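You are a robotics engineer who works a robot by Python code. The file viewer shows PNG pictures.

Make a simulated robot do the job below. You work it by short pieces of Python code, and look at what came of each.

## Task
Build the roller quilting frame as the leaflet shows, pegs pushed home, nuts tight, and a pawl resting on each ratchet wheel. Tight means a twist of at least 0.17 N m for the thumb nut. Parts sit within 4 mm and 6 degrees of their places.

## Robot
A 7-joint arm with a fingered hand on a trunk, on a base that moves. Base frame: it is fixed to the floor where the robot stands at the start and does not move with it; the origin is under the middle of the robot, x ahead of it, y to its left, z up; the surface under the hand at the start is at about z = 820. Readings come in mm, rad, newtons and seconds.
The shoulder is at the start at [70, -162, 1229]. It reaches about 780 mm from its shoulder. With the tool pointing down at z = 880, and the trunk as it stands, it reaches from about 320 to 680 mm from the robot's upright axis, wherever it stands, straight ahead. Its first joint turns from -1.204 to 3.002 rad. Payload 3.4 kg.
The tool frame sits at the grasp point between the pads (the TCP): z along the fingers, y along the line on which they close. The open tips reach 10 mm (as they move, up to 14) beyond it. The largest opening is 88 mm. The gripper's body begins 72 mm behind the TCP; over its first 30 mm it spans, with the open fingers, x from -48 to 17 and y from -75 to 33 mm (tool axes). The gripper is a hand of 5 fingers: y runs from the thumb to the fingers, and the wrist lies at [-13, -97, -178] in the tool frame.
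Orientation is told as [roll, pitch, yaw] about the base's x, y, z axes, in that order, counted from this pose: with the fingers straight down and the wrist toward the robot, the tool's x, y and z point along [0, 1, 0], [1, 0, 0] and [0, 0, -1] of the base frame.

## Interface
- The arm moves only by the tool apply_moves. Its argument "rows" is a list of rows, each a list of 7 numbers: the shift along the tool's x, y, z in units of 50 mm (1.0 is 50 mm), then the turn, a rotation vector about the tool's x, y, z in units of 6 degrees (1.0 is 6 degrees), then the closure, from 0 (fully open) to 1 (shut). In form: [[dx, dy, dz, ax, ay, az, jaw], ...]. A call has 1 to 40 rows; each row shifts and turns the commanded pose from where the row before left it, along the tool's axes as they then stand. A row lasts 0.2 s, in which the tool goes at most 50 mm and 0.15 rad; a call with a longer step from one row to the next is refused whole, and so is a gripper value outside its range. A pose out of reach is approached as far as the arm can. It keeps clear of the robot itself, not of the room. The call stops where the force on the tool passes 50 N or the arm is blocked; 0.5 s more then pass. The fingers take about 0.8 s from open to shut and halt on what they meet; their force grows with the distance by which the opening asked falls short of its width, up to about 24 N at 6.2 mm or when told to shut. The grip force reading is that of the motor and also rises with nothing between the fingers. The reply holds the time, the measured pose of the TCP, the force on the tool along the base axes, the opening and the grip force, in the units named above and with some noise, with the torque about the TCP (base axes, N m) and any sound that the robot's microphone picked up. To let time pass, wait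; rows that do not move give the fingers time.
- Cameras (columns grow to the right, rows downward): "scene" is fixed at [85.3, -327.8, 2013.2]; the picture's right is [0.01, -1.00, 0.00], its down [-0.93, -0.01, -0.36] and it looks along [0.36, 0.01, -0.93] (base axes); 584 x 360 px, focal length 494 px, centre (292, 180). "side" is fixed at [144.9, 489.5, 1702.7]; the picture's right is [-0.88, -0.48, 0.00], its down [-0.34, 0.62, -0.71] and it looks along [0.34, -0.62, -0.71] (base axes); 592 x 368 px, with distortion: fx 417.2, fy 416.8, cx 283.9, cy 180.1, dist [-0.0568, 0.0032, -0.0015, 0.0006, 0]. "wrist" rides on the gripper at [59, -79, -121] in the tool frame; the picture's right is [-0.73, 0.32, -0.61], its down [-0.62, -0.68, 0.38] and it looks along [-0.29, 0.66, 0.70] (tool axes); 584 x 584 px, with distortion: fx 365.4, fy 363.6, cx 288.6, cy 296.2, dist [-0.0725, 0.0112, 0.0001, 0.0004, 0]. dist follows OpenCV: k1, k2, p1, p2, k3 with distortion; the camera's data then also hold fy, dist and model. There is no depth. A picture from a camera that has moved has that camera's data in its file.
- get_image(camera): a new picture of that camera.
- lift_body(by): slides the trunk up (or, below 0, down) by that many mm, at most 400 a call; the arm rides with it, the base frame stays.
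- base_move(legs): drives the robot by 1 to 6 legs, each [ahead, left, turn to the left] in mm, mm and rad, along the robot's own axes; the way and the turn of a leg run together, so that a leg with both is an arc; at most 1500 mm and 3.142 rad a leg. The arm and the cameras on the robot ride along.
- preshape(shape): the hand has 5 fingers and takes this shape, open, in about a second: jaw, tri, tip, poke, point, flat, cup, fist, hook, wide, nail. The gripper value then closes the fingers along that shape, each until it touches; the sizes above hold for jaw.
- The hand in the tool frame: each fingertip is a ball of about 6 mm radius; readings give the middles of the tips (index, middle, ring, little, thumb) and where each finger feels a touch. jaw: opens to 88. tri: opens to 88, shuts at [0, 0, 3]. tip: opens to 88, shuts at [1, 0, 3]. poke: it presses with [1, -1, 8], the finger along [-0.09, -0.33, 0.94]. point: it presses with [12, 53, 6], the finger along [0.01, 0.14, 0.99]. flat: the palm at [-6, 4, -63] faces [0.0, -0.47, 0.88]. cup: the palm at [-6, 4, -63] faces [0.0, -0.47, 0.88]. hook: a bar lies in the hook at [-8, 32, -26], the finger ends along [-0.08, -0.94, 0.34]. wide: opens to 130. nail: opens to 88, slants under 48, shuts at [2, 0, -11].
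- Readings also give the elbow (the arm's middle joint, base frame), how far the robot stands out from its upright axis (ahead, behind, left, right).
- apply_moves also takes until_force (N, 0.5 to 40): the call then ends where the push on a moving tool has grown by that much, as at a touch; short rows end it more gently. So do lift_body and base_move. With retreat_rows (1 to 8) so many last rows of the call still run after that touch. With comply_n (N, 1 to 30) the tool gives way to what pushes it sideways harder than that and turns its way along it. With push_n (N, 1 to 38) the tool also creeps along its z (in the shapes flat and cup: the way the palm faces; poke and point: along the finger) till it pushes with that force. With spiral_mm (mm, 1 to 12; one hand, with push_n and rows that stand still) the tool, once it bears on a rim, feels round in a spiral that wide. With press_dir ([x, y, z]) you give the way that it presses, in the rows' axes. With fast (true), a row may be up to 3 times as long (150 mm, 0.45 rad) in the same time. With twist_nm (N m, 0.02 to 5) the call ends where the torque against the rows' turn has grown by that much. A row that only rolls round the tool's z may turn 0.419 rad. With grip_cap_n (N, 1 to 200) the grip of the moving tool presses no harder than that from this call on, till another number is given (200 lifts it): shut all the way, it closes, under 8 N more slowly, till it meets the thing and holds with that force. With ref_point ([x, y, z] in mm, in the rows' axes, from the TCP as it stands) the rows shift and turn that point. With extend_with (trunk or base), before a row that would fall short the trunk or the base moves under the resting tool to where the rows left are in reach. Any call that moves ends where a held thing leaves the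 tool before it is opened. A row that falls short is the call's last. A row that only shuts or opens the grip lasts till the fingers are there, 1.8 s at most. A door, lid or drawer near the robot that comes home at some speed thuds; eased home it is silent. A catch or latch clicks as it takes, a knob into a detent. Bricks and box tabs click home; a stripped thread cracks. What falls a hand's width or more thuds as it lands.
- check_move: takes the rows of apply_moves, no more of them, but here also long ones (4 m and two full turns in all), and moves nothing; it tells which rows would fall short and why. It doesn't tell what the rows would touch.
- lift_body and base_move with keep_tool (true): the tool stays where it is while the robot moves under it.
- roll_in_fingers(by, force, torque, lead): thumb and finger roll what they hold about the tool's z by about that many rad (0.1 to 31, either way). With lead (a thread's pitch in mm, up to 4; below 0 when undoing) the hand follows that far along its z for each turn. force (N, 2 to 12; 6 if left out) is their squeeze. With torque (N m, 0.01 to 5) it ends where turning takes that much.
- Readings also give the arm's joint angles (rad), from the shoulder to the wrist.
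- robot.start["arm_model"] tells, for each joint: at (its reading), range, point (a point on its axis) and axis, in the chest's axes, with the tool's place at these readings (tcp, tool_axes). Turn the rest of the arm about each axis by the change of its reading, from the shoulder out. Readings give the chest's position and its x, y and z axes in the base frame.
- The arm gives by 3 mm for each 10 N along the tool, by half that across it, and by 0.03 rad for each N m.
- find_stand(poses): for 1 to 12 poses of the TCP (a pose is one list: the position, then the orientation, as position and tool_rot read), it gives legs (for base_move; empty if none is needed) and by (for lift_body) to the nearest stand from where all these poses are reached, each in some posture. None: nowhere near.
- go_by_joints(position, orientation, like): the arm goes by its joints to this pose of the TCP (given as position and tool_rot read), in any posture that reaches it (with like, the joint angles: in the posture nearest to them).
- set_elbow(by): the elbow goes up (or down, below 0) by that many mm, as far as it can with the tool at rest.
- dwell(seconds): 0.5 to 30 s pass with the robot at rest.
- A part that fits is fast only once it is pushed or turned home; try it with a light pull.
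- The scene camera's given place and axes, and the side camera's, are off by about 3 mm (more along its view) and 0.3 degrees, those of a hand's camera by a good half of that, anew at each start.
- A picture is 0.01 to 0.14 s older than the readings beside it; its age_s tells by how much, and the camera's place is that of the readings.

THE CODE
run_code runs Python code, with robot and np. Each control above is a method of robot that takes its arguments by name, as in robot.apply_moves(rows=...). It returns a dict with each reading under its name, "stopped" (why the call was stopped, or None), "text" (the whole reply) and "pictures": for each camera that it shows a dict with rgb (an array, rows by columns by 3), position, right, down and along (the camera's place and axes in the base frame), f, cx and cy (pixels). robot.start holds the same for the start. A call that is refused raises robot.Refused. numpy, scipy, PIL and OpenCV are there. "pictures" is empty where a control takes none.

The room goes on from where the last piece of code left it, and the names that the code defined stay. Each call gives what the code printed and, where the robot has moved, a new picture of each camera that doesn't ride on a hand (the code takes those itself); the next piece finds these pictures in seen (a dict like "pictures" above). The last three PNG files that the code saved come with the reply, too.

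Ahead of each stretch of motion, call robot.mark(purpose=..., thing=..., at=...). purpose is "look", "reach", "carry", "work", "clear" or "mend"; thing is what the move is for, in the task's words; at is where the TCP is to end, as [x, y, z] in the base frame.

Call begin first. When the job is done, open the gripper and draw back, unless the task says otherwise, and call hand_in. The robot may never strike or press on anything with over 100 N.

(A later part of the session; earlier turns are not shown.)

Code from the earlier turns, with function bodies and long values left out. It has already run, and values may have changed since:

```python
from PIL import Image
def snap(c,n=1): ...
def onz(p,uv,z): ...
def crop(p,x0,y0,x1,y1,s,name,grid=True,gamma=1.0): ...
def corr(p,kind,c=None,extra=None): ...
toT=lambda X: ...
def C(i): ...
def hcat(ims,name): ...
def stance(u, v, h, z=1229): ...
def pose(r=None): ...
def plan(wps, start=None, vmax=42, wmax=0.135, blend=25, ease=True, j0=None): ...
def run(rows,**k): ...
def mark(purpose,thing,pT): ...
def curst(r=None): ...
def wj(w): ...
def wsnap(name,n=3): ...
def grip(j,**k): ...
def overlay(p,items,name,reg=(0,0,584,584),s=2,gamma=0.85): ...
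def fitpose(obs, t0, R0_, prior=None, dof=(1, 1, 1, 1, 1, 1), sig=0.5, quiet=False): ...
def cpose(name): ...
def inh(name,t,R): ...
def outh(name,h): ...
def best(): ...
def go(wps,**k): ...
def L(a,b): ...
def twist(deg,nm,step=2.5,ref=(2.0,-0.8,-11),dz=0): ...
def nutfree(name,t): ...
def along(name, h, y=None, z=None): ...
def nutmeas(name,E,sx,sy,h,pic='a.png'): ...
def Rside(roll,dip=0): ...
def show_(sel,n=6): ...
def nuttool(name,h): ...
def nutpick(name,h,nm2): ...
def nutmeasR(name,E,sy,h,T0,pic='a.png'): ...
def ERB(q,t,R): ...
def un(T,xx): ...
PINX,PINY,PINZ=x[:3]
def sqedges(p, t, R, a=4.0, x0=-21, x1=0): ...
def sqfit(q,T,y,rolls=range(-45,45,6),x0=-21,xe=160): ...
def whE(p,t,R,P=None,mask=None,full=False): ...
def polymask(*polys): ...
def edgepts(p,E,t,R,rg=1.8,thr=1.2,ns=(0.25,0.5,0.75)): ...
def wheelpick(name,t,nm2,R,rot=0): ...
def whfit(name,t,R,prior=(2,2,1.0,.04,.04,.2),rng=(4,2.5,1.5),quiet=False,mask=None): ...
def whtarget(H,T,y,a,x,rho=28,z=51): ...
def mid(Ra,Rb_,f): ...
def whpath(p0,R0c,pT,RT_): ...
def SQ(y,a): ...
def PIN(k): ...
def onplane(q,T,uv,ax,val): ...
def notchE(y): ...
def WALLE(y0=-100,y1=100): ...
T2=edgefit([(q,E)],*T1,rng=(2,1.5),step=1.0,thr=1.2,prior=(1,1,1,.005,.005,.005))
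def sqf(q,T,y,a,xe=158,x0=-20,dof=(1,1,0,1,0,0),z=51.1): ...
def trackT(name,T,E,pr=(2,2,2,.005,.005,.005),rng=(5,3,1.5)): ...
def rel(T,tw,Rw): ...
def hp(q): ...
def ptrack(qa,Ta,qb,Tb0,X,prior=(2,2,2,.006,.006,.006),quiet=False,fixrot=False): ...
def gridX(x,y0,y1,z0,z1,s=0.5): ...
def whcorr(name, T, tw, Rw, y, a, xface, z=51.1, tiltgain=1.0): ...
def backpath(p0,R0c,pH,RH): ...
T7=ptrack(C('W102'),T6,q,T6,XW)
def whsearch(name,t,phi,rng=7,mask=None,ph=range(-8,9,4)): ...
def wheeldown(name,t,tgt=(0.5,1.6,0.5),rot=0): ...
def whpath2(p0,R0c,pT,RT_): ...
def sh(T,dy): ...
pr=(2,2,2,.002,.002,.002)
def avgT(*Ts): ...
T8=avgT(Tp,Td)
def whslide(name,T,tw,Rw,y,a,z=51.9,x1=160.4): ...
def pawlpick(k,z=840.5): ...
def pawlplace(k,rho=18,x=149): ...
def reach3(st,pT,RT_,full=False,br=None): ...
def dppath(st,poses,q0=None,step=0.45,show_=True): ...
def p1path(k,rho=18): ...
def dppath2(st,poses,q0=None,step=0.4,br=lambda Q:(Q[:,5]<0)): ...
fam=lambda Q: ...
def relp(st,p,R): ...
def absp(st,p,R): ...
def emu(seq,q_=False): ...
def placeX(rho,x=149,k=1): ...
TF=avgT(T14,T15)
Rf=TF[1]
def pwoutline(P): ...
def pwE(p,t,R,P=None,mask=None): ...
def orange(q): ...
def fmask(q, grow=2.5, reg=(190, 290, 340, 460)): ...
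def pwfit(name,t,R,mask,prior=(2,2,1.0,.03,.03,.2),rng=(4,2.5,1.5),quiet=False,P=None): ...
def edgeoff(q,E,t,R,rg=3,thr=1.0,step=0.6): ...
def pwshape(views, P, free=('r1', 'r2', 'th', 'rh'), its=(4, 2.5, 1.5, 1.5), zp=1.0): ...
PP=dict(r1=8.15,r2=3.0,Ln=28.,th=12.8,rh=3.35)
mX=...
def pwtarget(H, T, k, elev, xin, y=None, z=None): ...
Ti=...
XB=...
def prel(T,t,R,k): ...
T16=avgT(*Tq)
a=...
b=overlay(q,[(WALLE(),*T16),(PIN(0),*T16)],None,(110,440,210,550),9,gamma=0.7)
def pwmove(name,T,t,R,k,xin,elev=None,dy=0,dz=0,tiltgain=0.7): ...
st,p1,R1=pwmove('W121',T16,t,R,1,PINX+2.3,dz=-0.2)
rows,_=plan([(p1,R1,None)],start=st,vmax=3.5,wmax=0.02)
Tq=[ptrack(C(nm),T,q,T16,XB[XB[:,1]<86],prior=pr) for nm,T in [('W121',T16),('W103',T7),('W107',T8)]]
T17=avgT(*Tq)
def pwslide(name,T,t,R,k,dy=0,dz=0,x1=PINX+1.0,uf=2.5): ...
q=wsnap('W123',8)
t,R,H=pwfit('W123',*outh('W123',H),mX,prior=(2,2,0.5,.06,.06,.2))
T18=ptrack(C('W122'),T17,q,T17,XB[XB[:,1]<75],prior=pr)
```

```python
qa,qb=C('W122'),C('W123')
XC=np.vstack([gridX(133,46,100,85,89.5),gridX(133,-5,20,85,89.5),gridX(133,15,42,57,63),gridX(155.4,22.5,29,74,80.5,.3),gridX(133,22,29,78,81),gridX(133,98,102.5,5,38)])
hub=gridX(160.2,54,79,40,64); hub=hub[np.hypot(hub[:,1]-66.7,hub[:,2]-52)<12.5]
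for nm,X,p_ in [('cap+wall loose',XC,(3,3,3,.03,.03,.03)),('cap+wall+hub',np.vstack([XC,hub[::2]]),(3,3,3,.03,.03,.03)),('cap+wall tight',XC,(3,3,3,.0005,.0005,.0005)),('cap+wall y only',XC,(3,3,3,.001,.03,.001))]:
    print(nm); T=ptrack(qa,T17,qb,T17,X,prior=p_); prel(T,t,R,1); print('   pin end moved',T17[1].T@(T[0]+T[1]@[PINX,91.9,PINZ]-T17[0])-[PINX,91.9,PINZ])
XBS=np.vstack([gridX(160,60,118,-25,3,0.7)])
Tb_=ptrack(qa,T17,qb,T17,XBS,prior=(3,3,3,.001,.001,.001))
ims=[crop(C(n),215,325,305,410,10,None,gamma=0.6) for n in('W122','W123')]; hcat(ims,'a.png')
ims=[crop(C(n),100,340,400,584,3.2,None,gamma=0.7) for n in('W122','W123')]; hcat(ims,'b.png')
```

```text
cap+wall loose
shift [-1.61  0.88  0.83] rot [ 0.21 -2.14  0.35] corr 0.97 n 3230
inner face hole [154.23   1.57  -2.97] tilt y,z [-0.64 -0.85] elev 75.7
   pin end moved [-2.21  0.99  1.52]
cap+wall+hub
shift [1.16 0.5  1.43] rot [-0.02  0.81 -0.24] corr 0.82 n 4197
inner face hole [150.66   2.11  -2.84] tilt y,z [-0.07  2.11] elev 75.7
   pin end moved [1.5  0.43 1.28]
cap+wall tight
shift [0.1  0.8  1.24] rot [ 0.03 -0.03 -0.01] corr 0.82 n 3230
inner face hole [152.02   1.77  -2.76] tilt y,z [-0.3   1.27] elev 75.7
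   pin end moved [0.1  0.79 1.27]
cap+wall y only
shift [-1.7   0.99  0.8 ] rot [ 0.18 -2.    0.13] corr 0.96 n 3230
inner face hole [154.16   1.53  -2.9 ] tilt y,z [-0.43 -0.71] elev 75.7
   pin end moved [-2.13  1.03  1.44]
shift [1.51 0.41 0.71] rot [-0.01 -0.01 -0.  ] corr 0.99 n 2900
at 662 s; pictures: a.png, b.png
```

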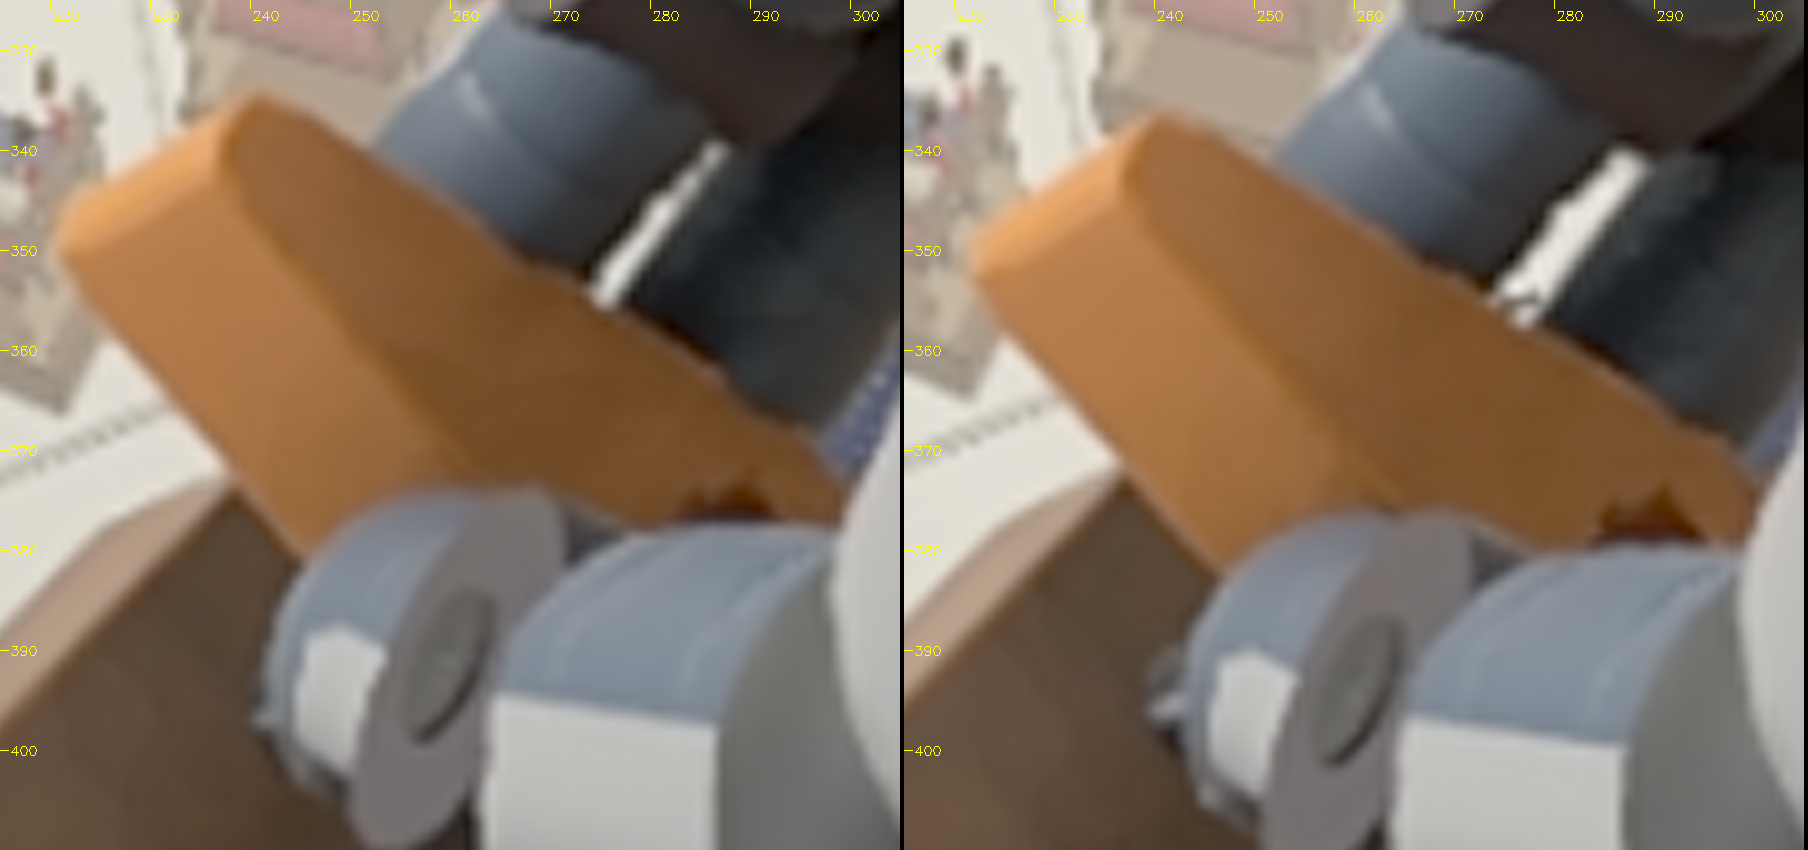

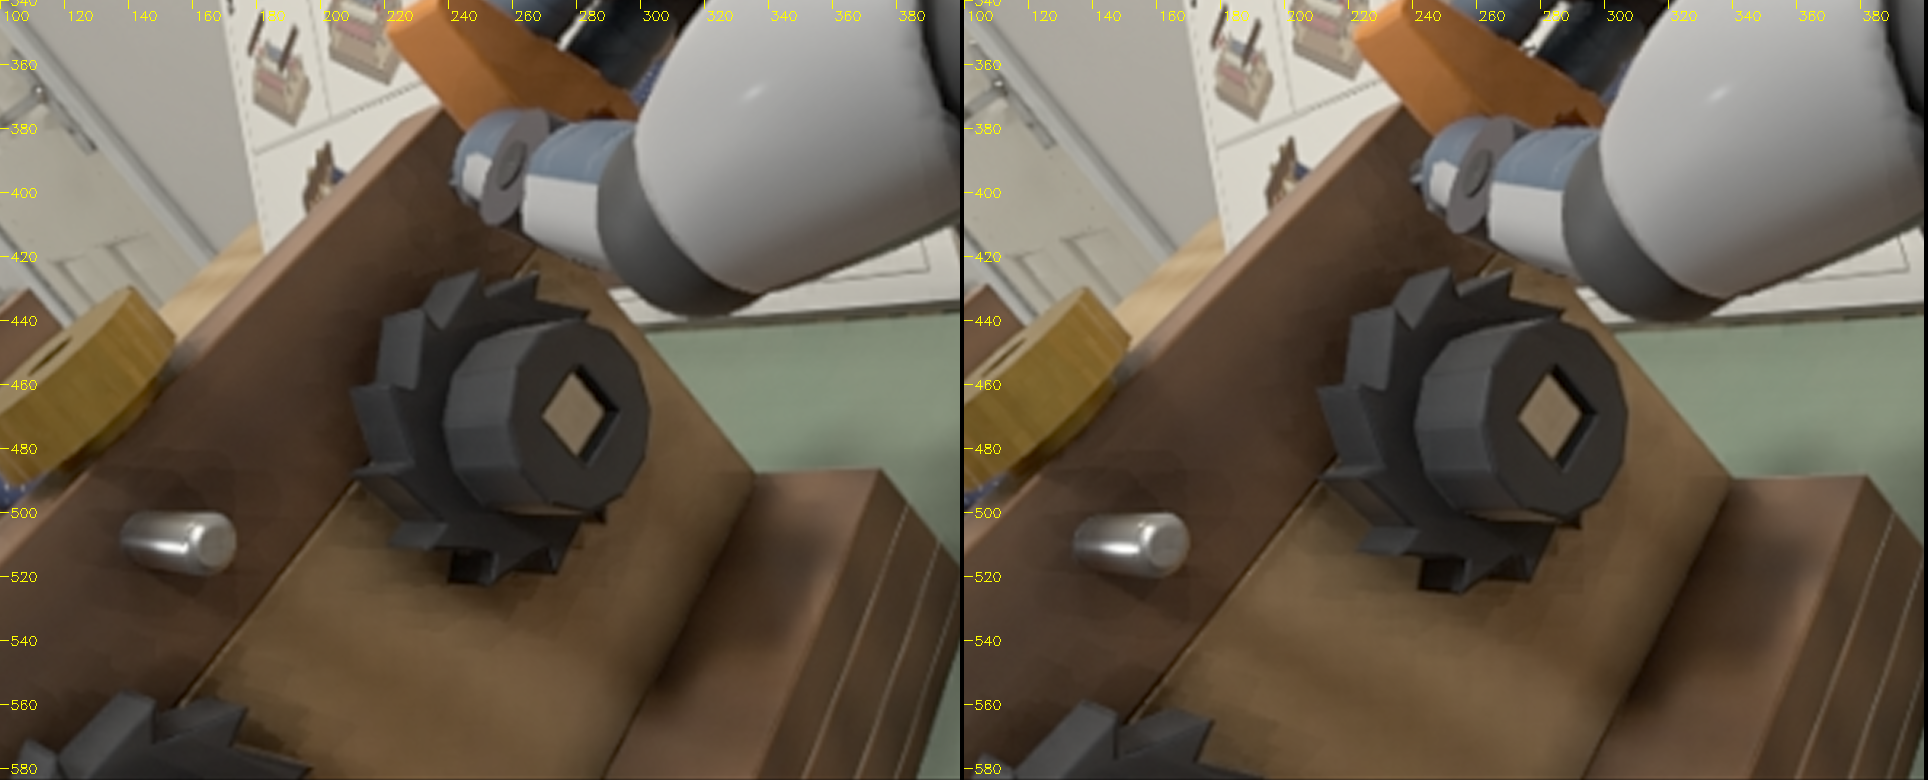

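```python
mark('mend','pawl',pose()[0]+Rf@[-20,-1.5,2.5])
pc,Rc_=cpose('W123')
rows,_=plan([(pc+Rf@[0.3,-1.5,2.5],None,None)],start=(pc,Rc_),vmax=0.8,ease=False)
r=run(rows)
q=wsnap('W124',8)
t,R,H=pwfit('W124',*outh('W124',H),mX,prior=(2,2,0.5,.06,.06,.2))
T19=ptrack(C('W122'),T17,q,T17,XC,prior=(3,3,3,.001,.03,.001)); prel(T19,t,R,1)
ims=[crop(C(n),215,325,305,410,10,None,gamma=0.6) for n in('W123','W124')]; hcat(ims,'a.png')
```

```text
t 663.4 stop None | T [ 27.54  46.56 943.  ] yaw 4.22 z [-1.   -0.07 -0.01] | F [1.09 1.12 0.2 ] M [-0.    0.01 -0.04] w 9.9 g 7.7 q [ 2.84  2.34 -2.56  1.09 -0.47  1.2   2.63]
    touch: [[5.6, 4.3, 3.3], [-8.6, 5.0, 2.9], -, -, [-1.9, -7.9, 2.0]]
    joints allow a turn about the tool's z of: [0.349, -0.175]
t [ 21.5   50.31 930.8 ] rpy [-85.72 -75.18 -89.66] n 121 / 123 med 0.18 sd [0.16 0.34 0.46 0.65 0.96 0.68]
in hand [-12.39  -0.23   4.31] axis [ 0.    0.01 -1.  ] tail ang 1.6
shift [-1.46  1.2   0.29] rot [ 0.09 -1.13  0.13] corr 0.93 n 3223
inner face hole [153.32   0.93  -0.07] tilt y,z [-1.48  0.06] elev 74.8
at 664 s; pictures: scene, side, a.png
```

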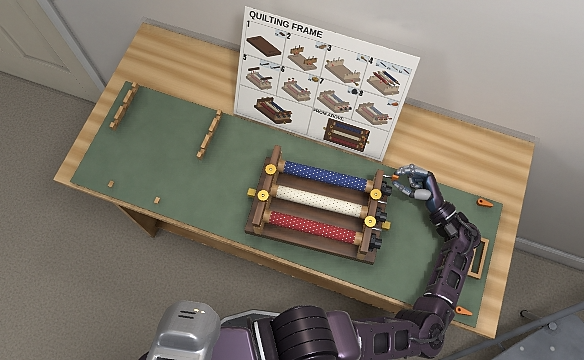

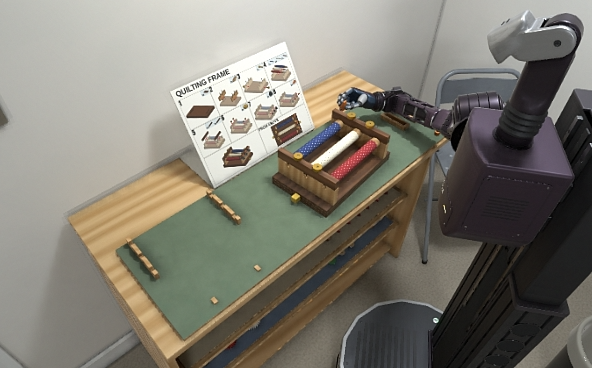

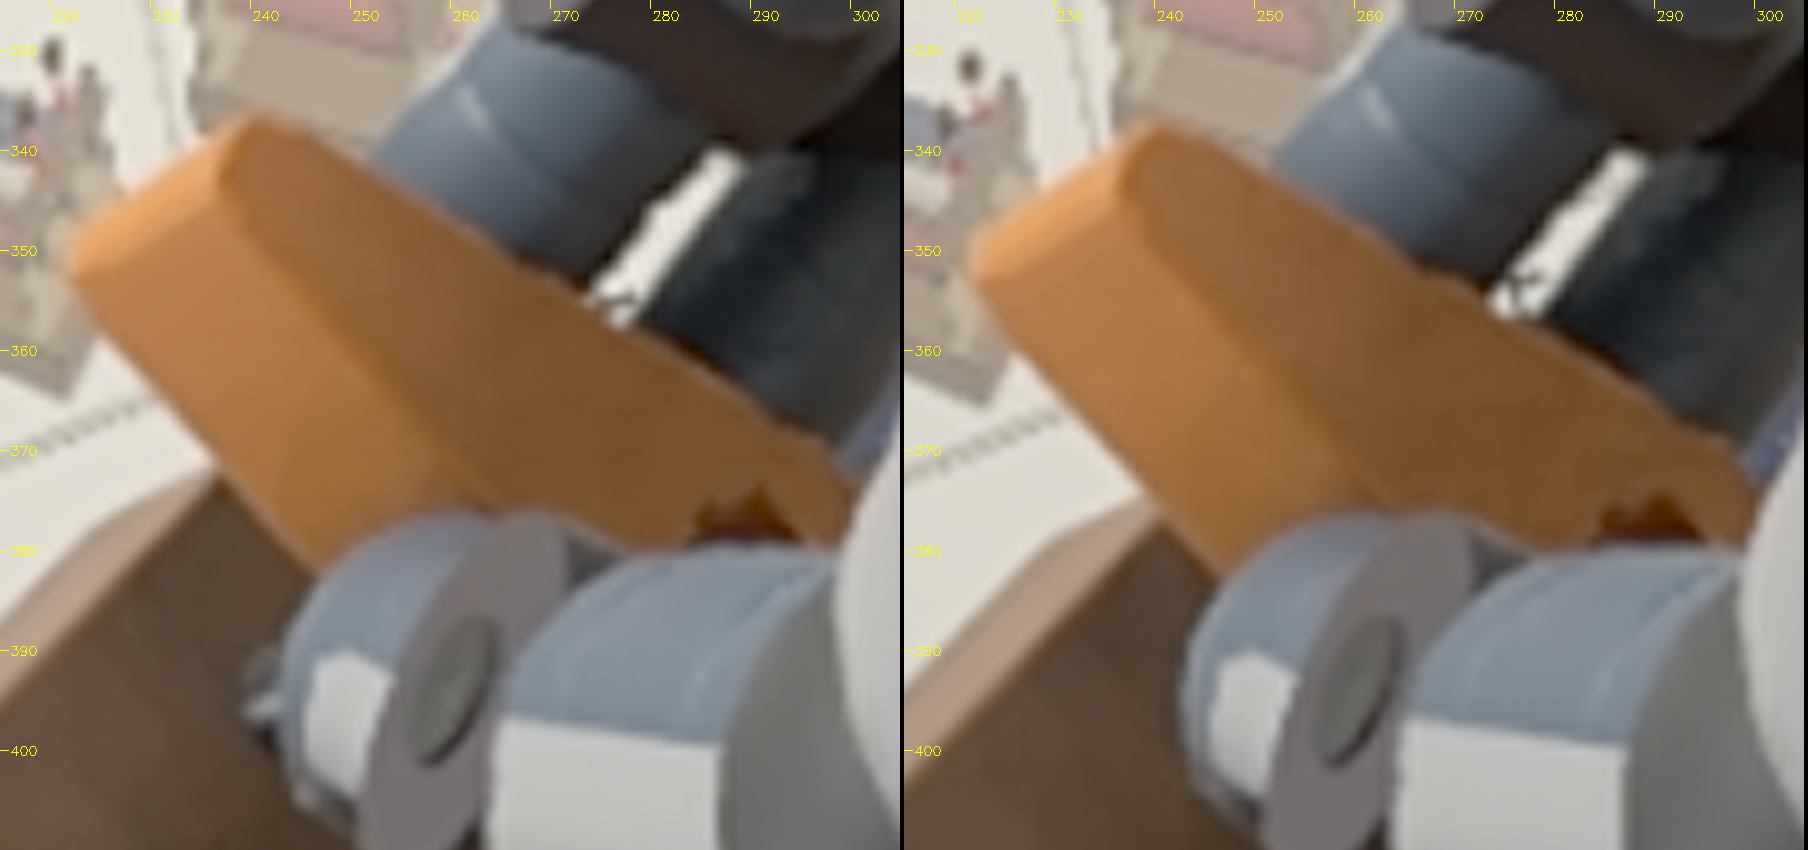

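```python
pc,Rc_=cpose('W124')
rows,_=plan([(pc+Rf@[0,-0.9,0],None,None),(pc+Rf@[-3,-1.0,0.1],None,None)],start=(pc,Rc_),vmax=0.7,ease=False,blend=0)
r=run(rows,until_force=2)
q=wsnap('W125',8)
t,R,H=pwfit('W125',*outh('W125',H),mX,prior=(2,2,0.5,.06,.06,.2))
T20=ptrack(C('W122'),T17,q,T17,XC[(XC[:,1]<90)|(XC[:,2]<50)],prior=(3,3,3,.001,.03,.001)); prel(T20,t,R,1)
ims=[crop(C(n),215,325,305,410,10,None,gamma=0.6) for n in('W124','W125')]; hcat(ims,'a.png')
```

```text
t 665.0 stop None | T [ 23.95  45.64 943.9 ] yaw 4.11 z [-1.   -0.07 -0.01] | F [0.38 2.57 0.8 ] M [ 0.03  0.01 -0.03] w 10.7 g 7.8 q [ 2.83  2.34 -2.55  1.11 -0.47  1.19  2.63]
    touch: [[6.8, 2.7, 3.4], [-7.2, 5.7, 3.0], -, -, [-1.6, -8.0, 1.7]]
    joints allow a turn about the tool's z of: [0.349, -0.175]
t [ 18.21  48.73 931.44] rpy [-94.12 -72.72 -84.53] n 127 / 127 med 0.16 sd [0.18 0.3  0.47 0.63 0.96 0.58]
in hand [-12.36   0.11   4.3 ] axis [-0.02 -0.05 -1.  ] tail ang -0.8
shift [-1.57  0.21  0.91] rot [ 0.16 -1.12  0.14] corr 0.90 n 3049
inner face hole [150.07   1.35   0.48] tilt y,z [-4.41 -2.27] elev 72.4
at 665 s; pictures: scene, side, a.png
```

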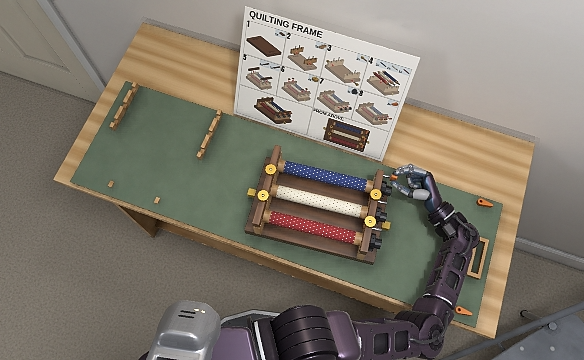

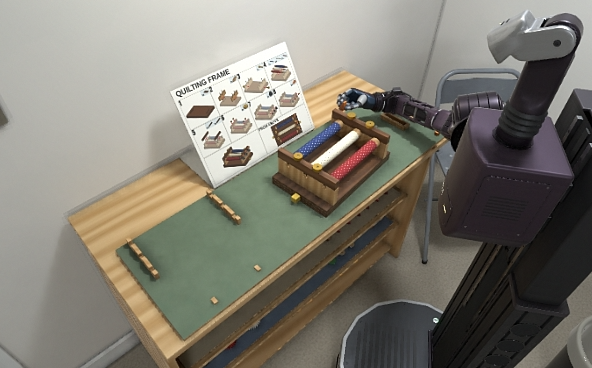

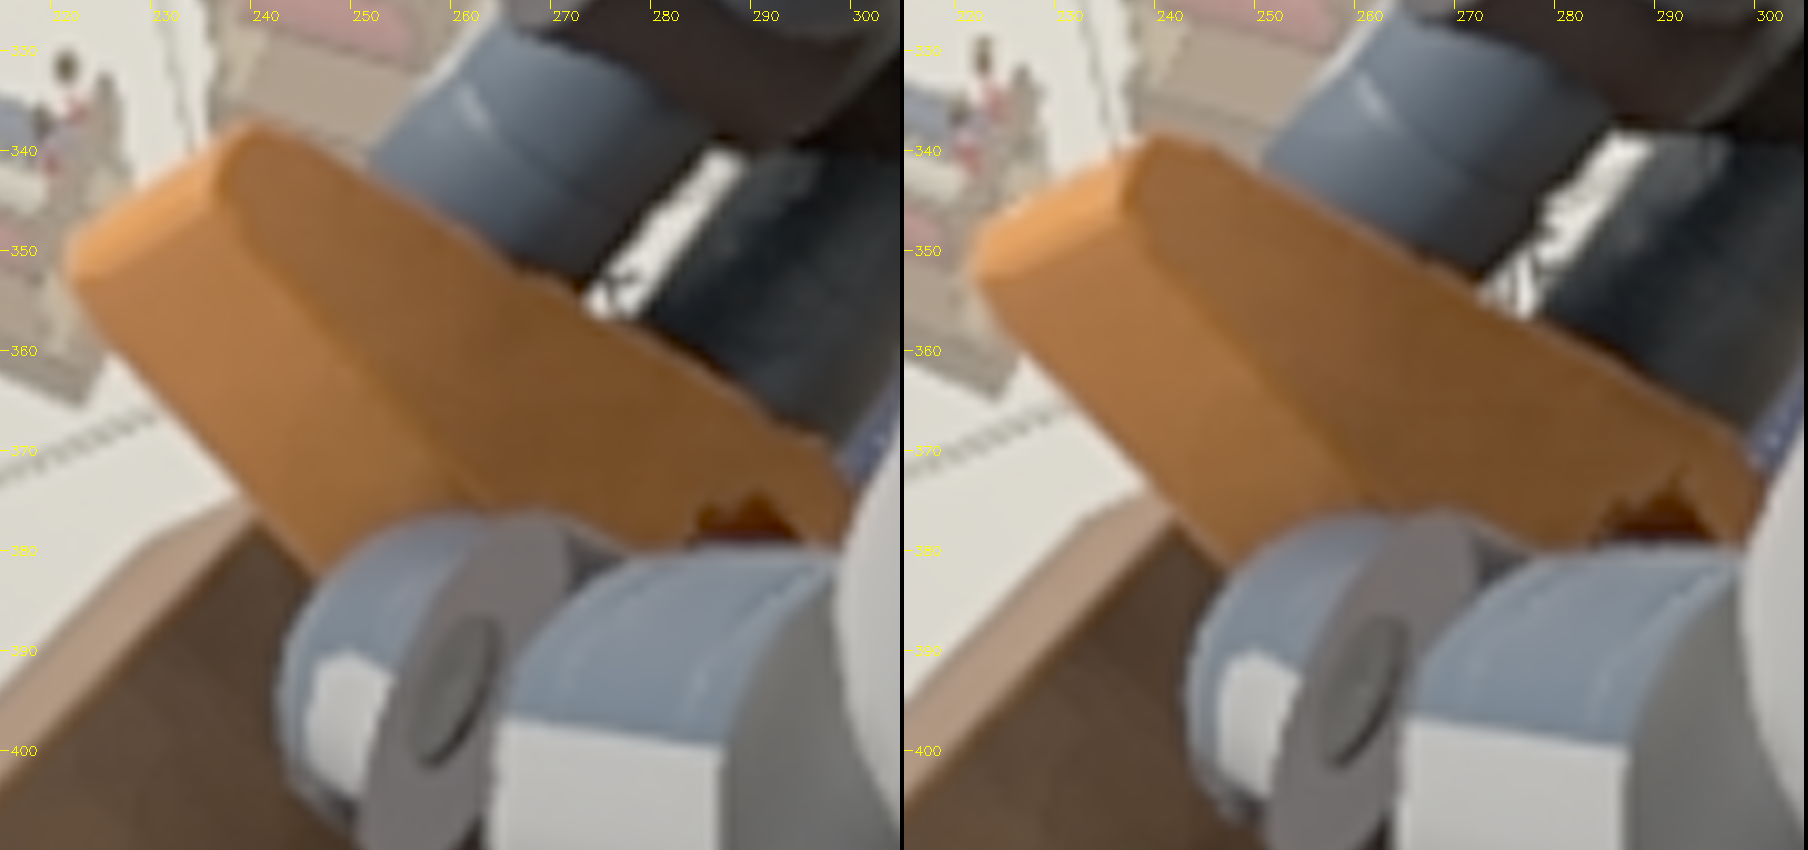

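```python
pc,Rc_=cpose('W125')
mark('carry','pawl',pc+Rf@[-17,1.5,0])
rows,_=plan([(pc+Rf@[-1,1.4,-0.2],None,None)],start=(pc,Rc_),vmax=1.0,ease=False,blend=0)
r=run(rows)
pc2=pc+Rf@[-1,1.4,-0.2]
rows,_=plan([(pc2+Rf@[-12,0,0],None,None)],start=(pc2,Rc_),vmax=3,ease=False)
rows+=plan([(pc2+Rf@[-17.5,0,0],None,None)],start=(pc2+Rf@[-12,0,0],Rc_),vmax=1.2,ease=False)[0]
r=run(rows,until_force=2.5)
q=wsnap('W126',8)
t,R,H=pwfit('W126',*outh('W126',H),mX,prior=(2,2,0.5,.06,.06,.2))
T21=ptrack(C('W125'),T20,q,T20,XC[(XC[:,1]<75)|(XC[:,2]<35)],prior=(3,3,3,.001,.03,.001)); prel(T21,t,R,1)
overlay(q,[(WALLE(),*T21),(PIN(0),*T21),(PIN(1),*T21),(pwE(q,t,R,mask=mX),t,R,(255,0,255))],'a.png',(150,300,380,540),4.5,gamma=0.7);
```

```text
t 665.6 stop None | T [ 23.35  45.85 944.1 ] yaw 4.11 z [-1.   -0.07 -0.01] | F [0.54 2.41 0.4 ] M [ 0.04  0.01 -0.04] w 10.7 g 8.1 q [ 2.84  2.34 -2.56  1.11 -0.47  1.19  2.63]
    touch: [[7.6, 3.8, 3.7], [-7.9, 6.4, 3.6], -, -, [-1.2, -8.0, 2.2]]
    joints allow a turn about the tool's z of: [0.349, -0.175]
t 667.6 stop None | T [  6.16  44.15 942.9 ] yaw 4.22 z [-1.   -0.07 -0.01] | F [0.71 1.62 0.7 ] M [ 0.02 -0.03 -0.05] w 10.7 g 8.2 q [ 2.83  2.37 -2.57  1.18 -0.48  1.13  2.64]
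    touch: [[6.6, 3.4, 2.2], [-7.3, 6.2, 2.2], -, -, [-0.4, -7.7, 2.1]]
    joints allow a turn about the tool's z of: [0.175, -0.175]
t [  0.5   49.17 931.64] rpy [-91.61 -73.95 -85.12] n 120 / 125 med 0.21 sd [0.17 0.34 0.48 0.67 0.9  0.63]
in hand [-12.07   0.07   4.28] axis [-0.02 -0.02 -1.  ] tail ang 0.5
shift [0.06 1.35 0.39] rot [-0.04 -0.51  0.02] corr 0.83 n 2605
inner face hole [132.55   1.85   0.56] tilt y,z [-2.63 -1.99] elev 73.5
at 668 s; pictures: scene, side, a.png
```

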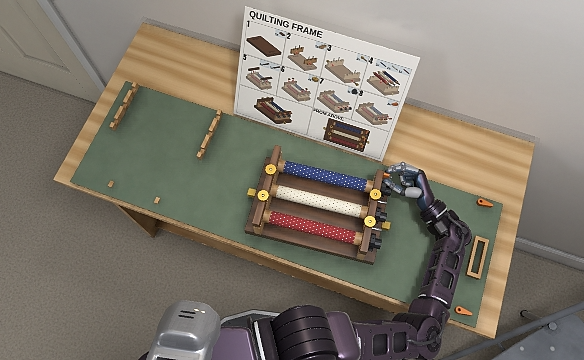

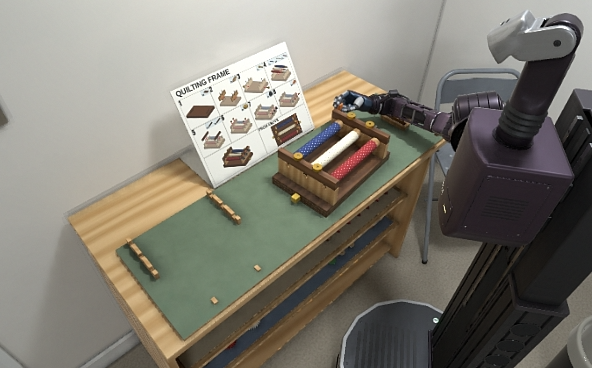

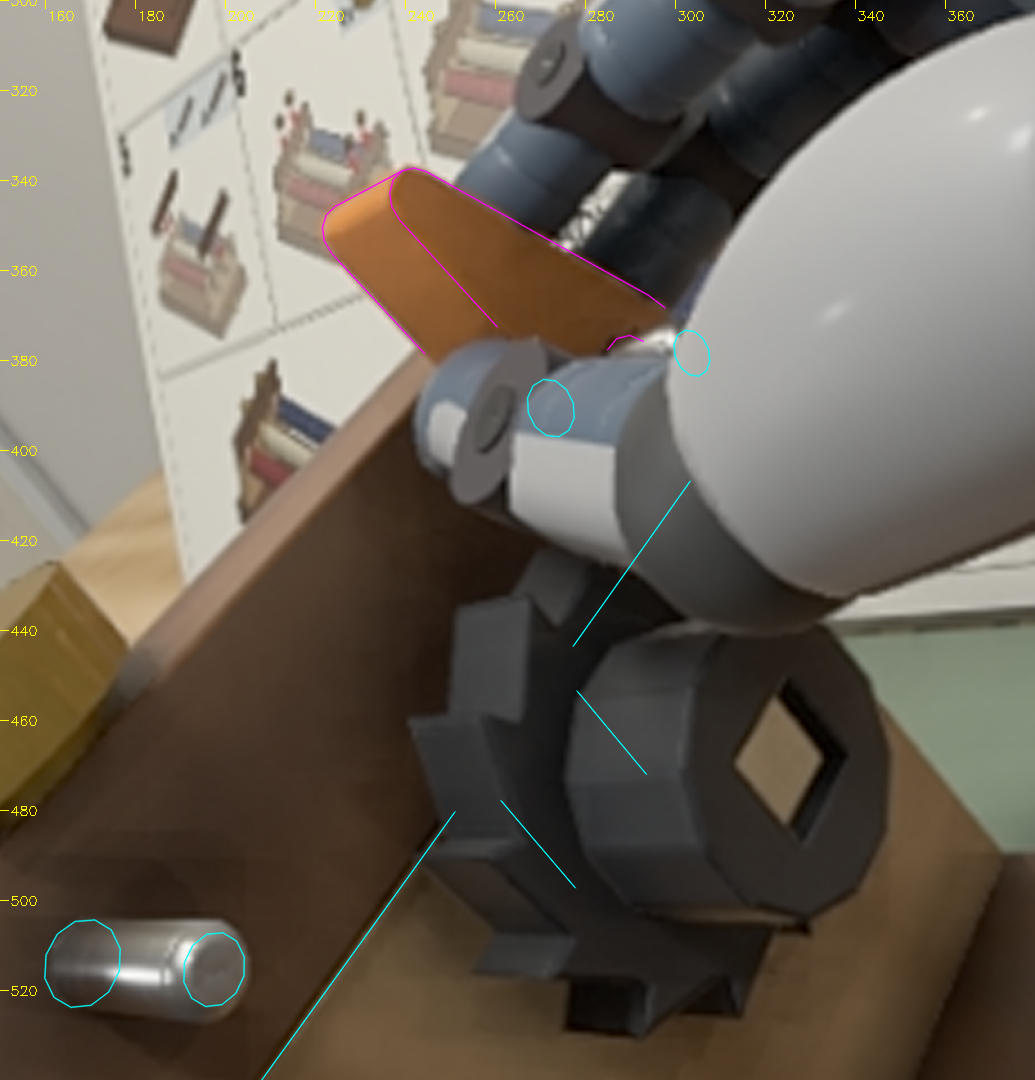

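```python
pc,Rc_=cpose('W126')
mark('clear','pawl',pc+Rc_@[20,-14,-25])
r=grip(wj(26))
q=wsnap('W127',8); print(r['fingertips'])
crop(q,150,300,380,540,4.5,'a.png',gamma=0.7);
```

```text
t 669.0 stop None | T [  5.75  43.8  943.3 ] yaw 4.28 z [-1.   -0.07 -0.01] | F [ 1.49 -0.33  0.8 ] M [0.01 0.   0.05] w 27.0 g 0.2 q [ 2.83  2.37 -2.57  1.19 -0.48  1.13  2.64]
    mean force: [0.48, -1.06, -0.05]
    touch: [-, -, -, -, [3.3, -22.9, 9.9]]
    joints allow a turn about the tool's z of: [0.175, -0.175]
[[6.7, 18.8, 4.9], [-7.9, 19.0, 2.9], [-20.8, -5.8, -48.7], [-31.1, -7.5, -52.8], [0.6, -19.8, 1.4]]
at 669 s; pictures: scene, side, a.png
```

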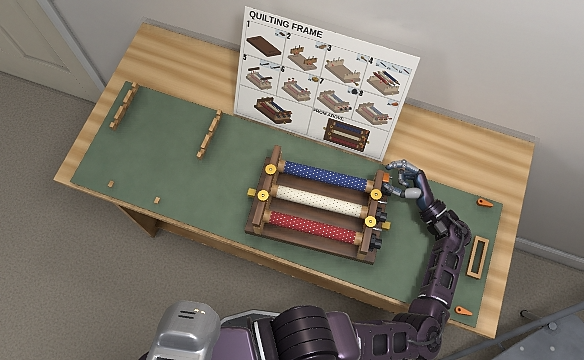

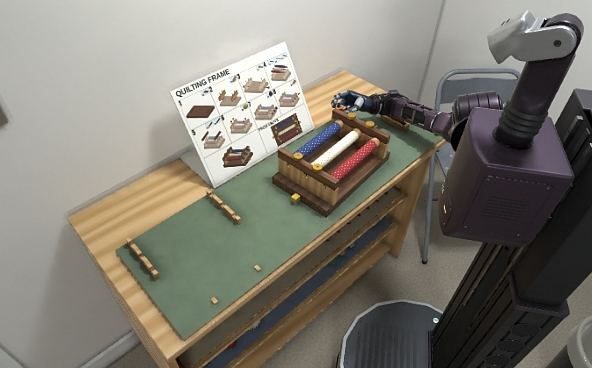

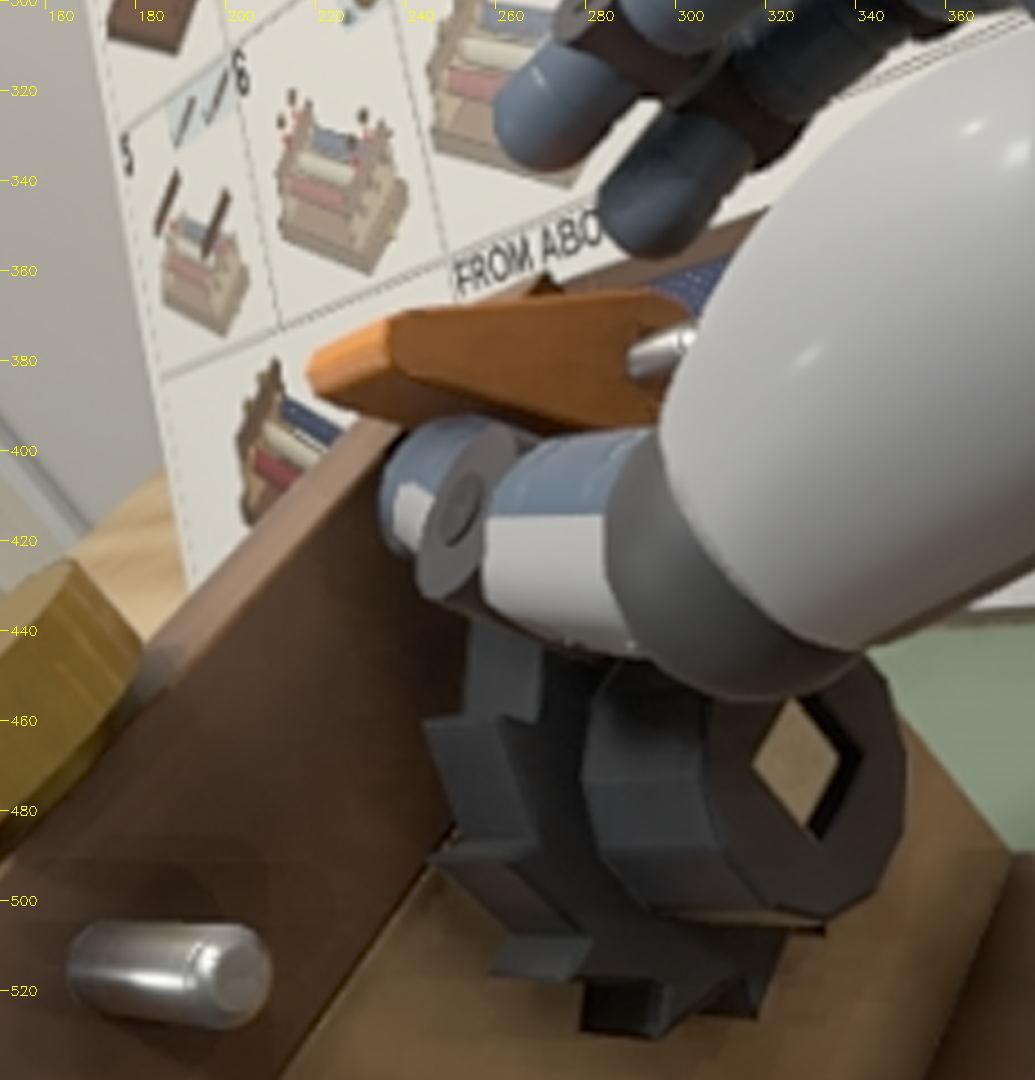

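```python
p0,R0c=best()
rows,_=plan([(p0+Rf@[1.5,-3,1],None,wj(30)),(p0+Rf@[2.5,-12,6.5],None,wj(41))],start=(p0,R0c),vmax=3.5,blend=3)
rows2,_=plan([(p0+Rf@[34,-12,8],None,None)],start=(p0+Rf@[2.5,-12,6.5],R0c),vmax=12,j0=wj(41))
print(robot.check_move(rows=rows+rows2)['text'].split('\n')[0])
r=run(rows,until_force=4)
q=wsnap('W128',5); a=crop(q,150,300,380,540,4,None,gamma=0.7)
Image.fromarray(a).save('a.png')
```

```text
every row is in reach
t 670.6 stop None | T [  9.99  32.46 949.2 ] yaw 4.16 z [-1.   -0.07 -0.01] | F [-0.31 -0.32 -0.5 ] M [ 0.    0.02 -0.03] w 39.1 g 0.0 q [ 2.76  2.38 -2.53  1.25 -0.47  1.1   2.65]
    joints allow a turn about the tool's z of: [0.349, -0.349]
at 671 s; pictures: scene, side, a.png
```

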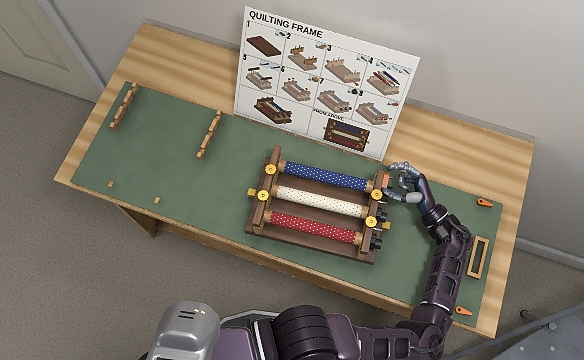

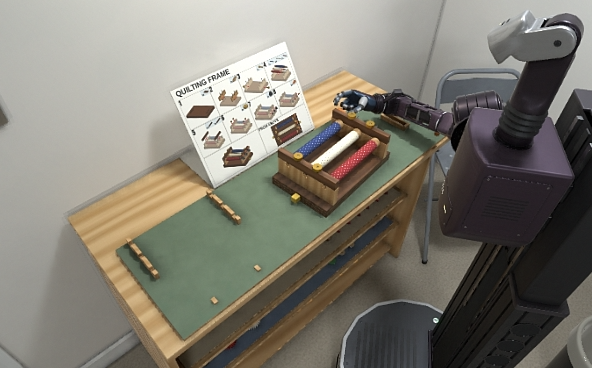

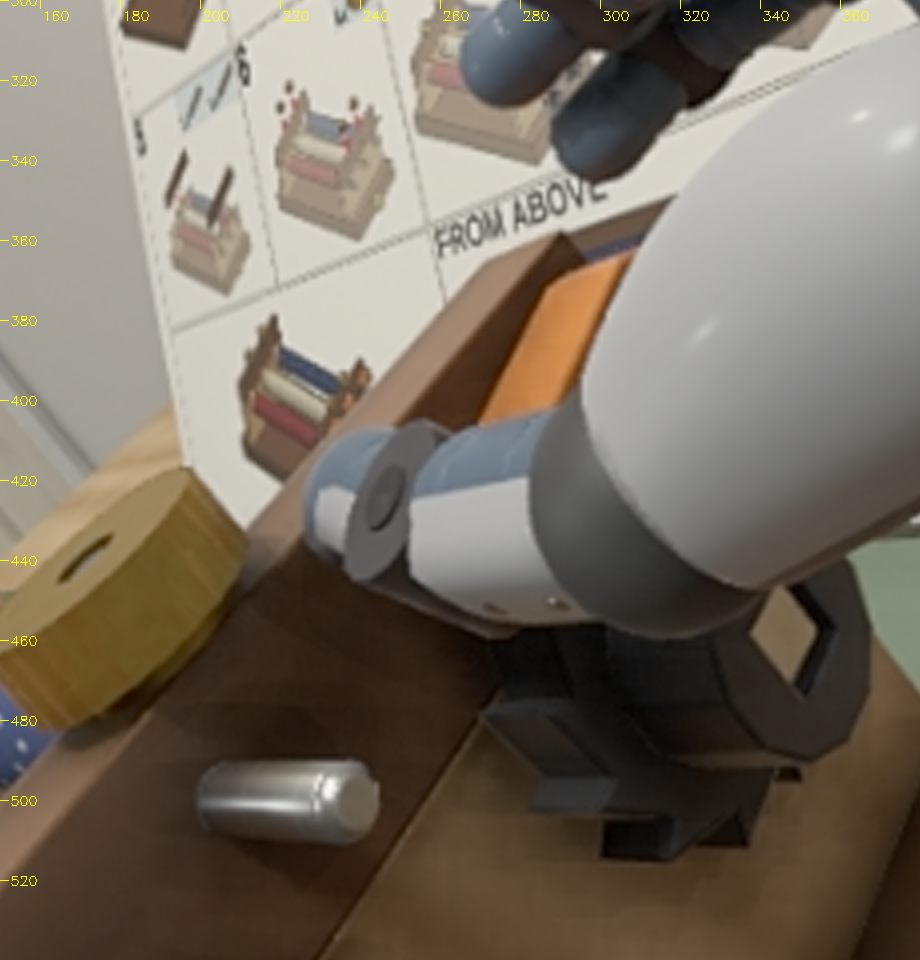

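```python
p0,R0c=best()
r=go([(p0+Rf@[25,0,4],None,None),(p0+Rf@[48,2,16],None,None)],vmax=16,until_force=4)
q=wsnap('W129',8)
crop(q,120,300,380,584,4,'a.png',gamma=0.7);
```

```text
t 673.2 stop None | T [ 58.11  39.56 966.6 ] yaw 4.28 z [-1.   -0.07 -0.01] | F [ 0.31  0.64 -0.3 ] M [-0.01 -0.01  0.02] w 39.1 g 0.1 q [ 2.75  2.29 -2.48  1.09 -0.41  1.24  2.66]
    joints allow a turn about the tool's z of: [0.698, -0.175]
at 673 s; pictures: scene, side, a.png
```

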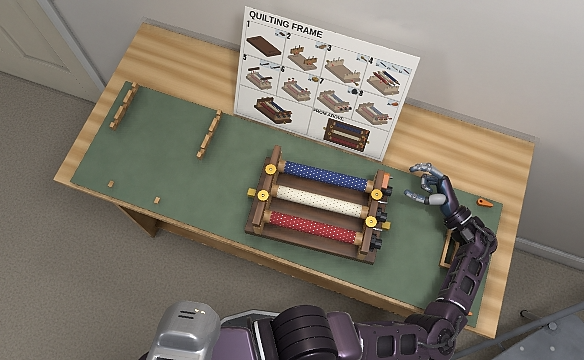

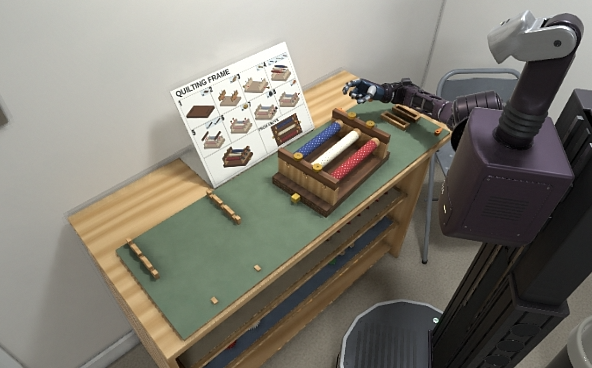

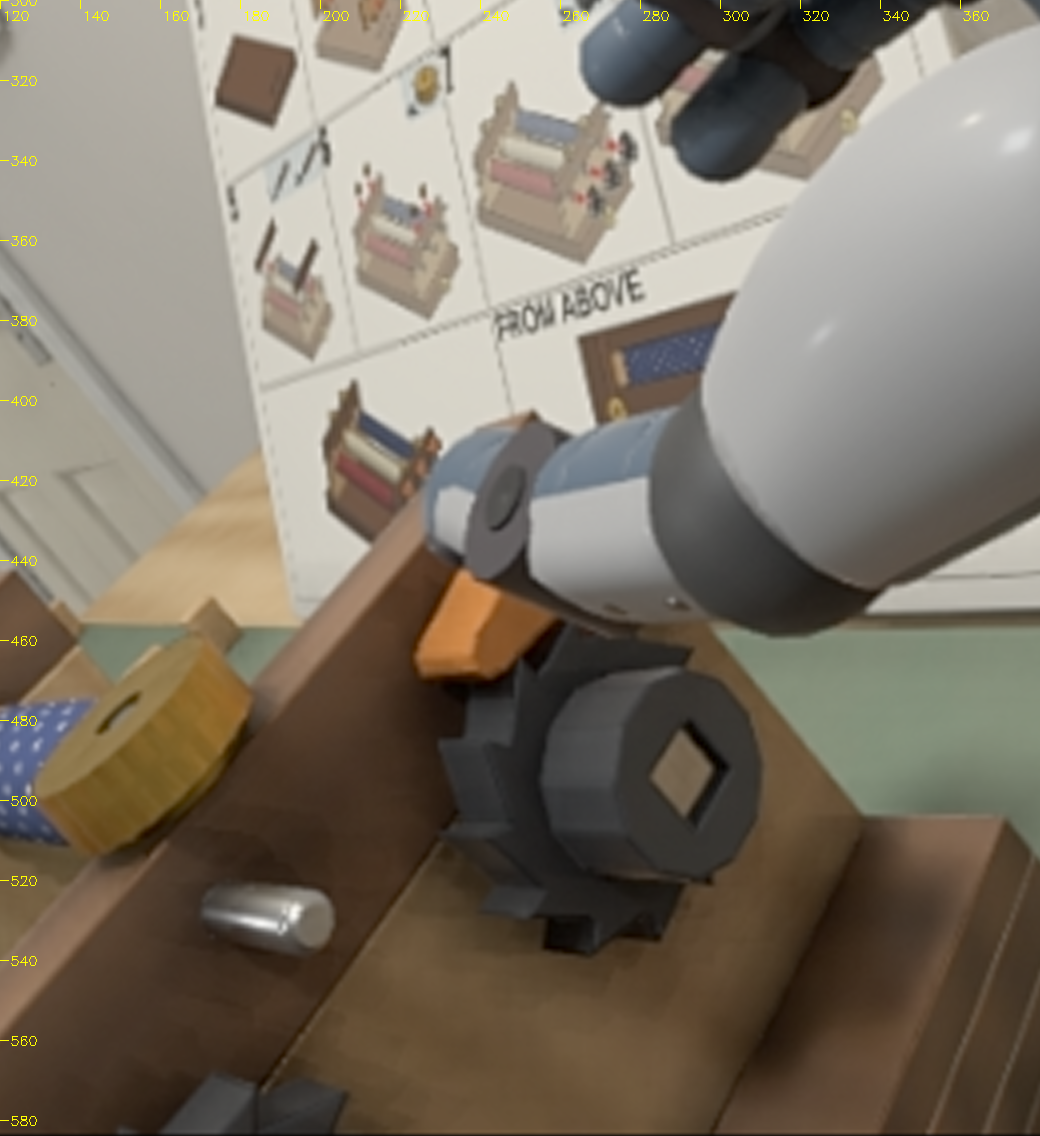

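```python
sd=corr(snap('side',3),'side'); sc=corr(snap('scene',3),'scene')
for uv in [(437,80),(455,70),(515,70),(437,110),(445,150),(430,255)]: print(uv,[toT(onz(sd,uv,z)[0]).round(0)[:2].tolist() for z in (0,450,800,900)])
for uv in [(523,315),(500,345),(583,315)]: print('scene',uv,[toT(onz(sc,uv,z)[0]).round(0)[:2].tolist() for z in (0,450)])
hcat([crop(sd,390,30,592,280,3.6,None),crop(sc,420,150,584,360,4.28,None)],'a.png')
p0,R0c=best(); S1=curst()
def pawlplace(k,rho=18,x=149):
    R=Rside(rho); return TF[0]+TF[1]@[x,PINY+66.15*k,PINZ]-R@[0,12.5,0],R
def cyc(S,kp,kk,pa,Ra):
    pp,Rp=pawlpick(kp); pl,Rl=pawlplace(kk)
    return [(S,pp+[-40,0,110],mid(Ra,Rp,0.7)),(S,pp+[0,0,45],Rp),(S,pp,Rp),(S,pp+[0,0,45],Rp),(S,(pp+pl)/2+[0,0,80],mid(Rp,Rl,0.5)),(S,pl+Rf@[45,0,0],Rl),(S,pl,Rl),(S,pl+Rf@[45,0,0],Rl)],pl,Rl
for s in [(100,-520,35,1175),(100,-520,27,1175),(100,-520,19,1175),(80,-520,35,1175),(100,-520,27,1130),(100,-520,27,1220)]:
    S=stance(*s)
    a3,pl,Rl=cyc(S,3,0,p0,R0c); a2,_,_=cyc(S,2,-1,pl,Rl)
    print(s,'3 first:',emu([(S,p0,R0c)]+a3)[:130]); 
    a2,pl,Rl=cyc(S,2,0,p0,R0c)
    print(s,'2 first:',emu([(S,p0,R0c)]+a2)[:130])
```

```text
(437, 80) [[1891.0, 620.0], [1164.0, 289.0], [599.0, 31.0], [438.0, -42.0]]
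(455, 70) [[2130.0, 606.0], [1340.0, 278.0], [726.0, 24.0], [550.0, -49.0]]
(515, 70) [[2502.0, 279.0], [1614.0, 38.0], [923.0, -149.0], [726.0, -203.0]]
(437, 110) [[1548.0, 402.0], [912.0, 128.0], [418.0, -84.0], [277.0, -145.0]]
(445, 150) [[1215.0, 130.0], [667.0, -71.0], [241.0, -228.0], [120.0, -273.0]]
(430, 255) [[469.0, -253.0], [119.0, -353.0], [-153.0, -431.0], [-231.0, -453.0]]
scene (523, 315) [[728.0, 67.0], [552.0, -43.0]]
scene (500, 345) [[666.0, -75.0], [503.0, -153.0]]
scene (583, 315) [[951.0, 148.0], [725.0, 20.0]]
(100, -520, 35, 1175) 3 first: would fall short: row 1, 2, 3, 4, 5, 6, 7, 8, 9 (row 1: joint 2, 3 at its end (1 is at the shoulder); short by 103.0 mm and 0.0 ra
(100, -520, 35, 1175) 2 first: would fall short: row 1, 2 (row 1: joint 2, 3 at its end (1 is at the shoulder); short by 103.0 mm and 0.0 rad; another posture of
(100, -520, 27, 1175) 3 first: would fall short: row 1, 2, 3, 4, 5, 6, 7, 8, 9 (row 1: joint 1, 2, 3 at its end (1 is at the shoulder); short by 176.0 mm and 0.0
(100, -520, 27, 1175) 2 first: would fall short: row 1, 2 (row 1: joint 1, 2, 3 at its end (1 is at the shoulder); short by 176.0 mm and 0.07 rad; another postur
(100, -520, 19, 1175) 3 first: would fall short: row 1, 2, 3, 4, 5, 6, 7, 8, 9 (row 1: joint 1, 2, 3 at its end (1 is at the shoulder); short by 249.0 mm and 0.1
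(100, -520, 19, 1175) 2 first: would fall short: row 1, 2 (row 1: joint 1, 2, 3 at its end (1 is at the shoulder); short by 249.0 mm and 0.175 rad; another postu
(80, -520, 35, 1175) 3 first: would fall short: row 1, 2, 3, 4, 5, 6, 7, 8, 9 (row 1: joint 2, 3 at its end (1 is at the shoulder); short by 82.0 mm and 0.0 rad
(80, -520, 35, 1175) 2 first: would fall short: row 1, 2 (row 1: joint 2, 3 at its end (1 is at the shoulder); short by 82.0 mm and 0.0 rad; another posture of 
(100, -520, 27, 1130) 3 first: would fall short: row 1, 2, 3, 4, 5, 6, 7, 8, 9 (row 1: joint 1, 2, 3, 7 at its end (1 is at the shoulder); short by 163.0 mm and 
(100, -520, 27, 1130) 2 first: would fall short: row 1, 2 (row 1: joint 1, 2, 3, 7 at its end (1 is at the shoulder); short by 163.0 mm and 0.07 rad; another pos
(100, -520, 27, 1220) 3 first: would fall short: row 1, 2, 3, 4, 5, 6, 7, 8, 9 (row 1: joint 1, 2, 3 at its end (1 is at the shoulder); short by 191.0 mm and 0.0
(100, -520, 27, 1220) 2 first: would fall short: row 1, 2 (row 1: joint 1, 2, 3 at its end (1 is at the shoulder); short by 191.0 mm and 0.07 rad; another postur
at 673 s; pictures: scene, side, a.png
```

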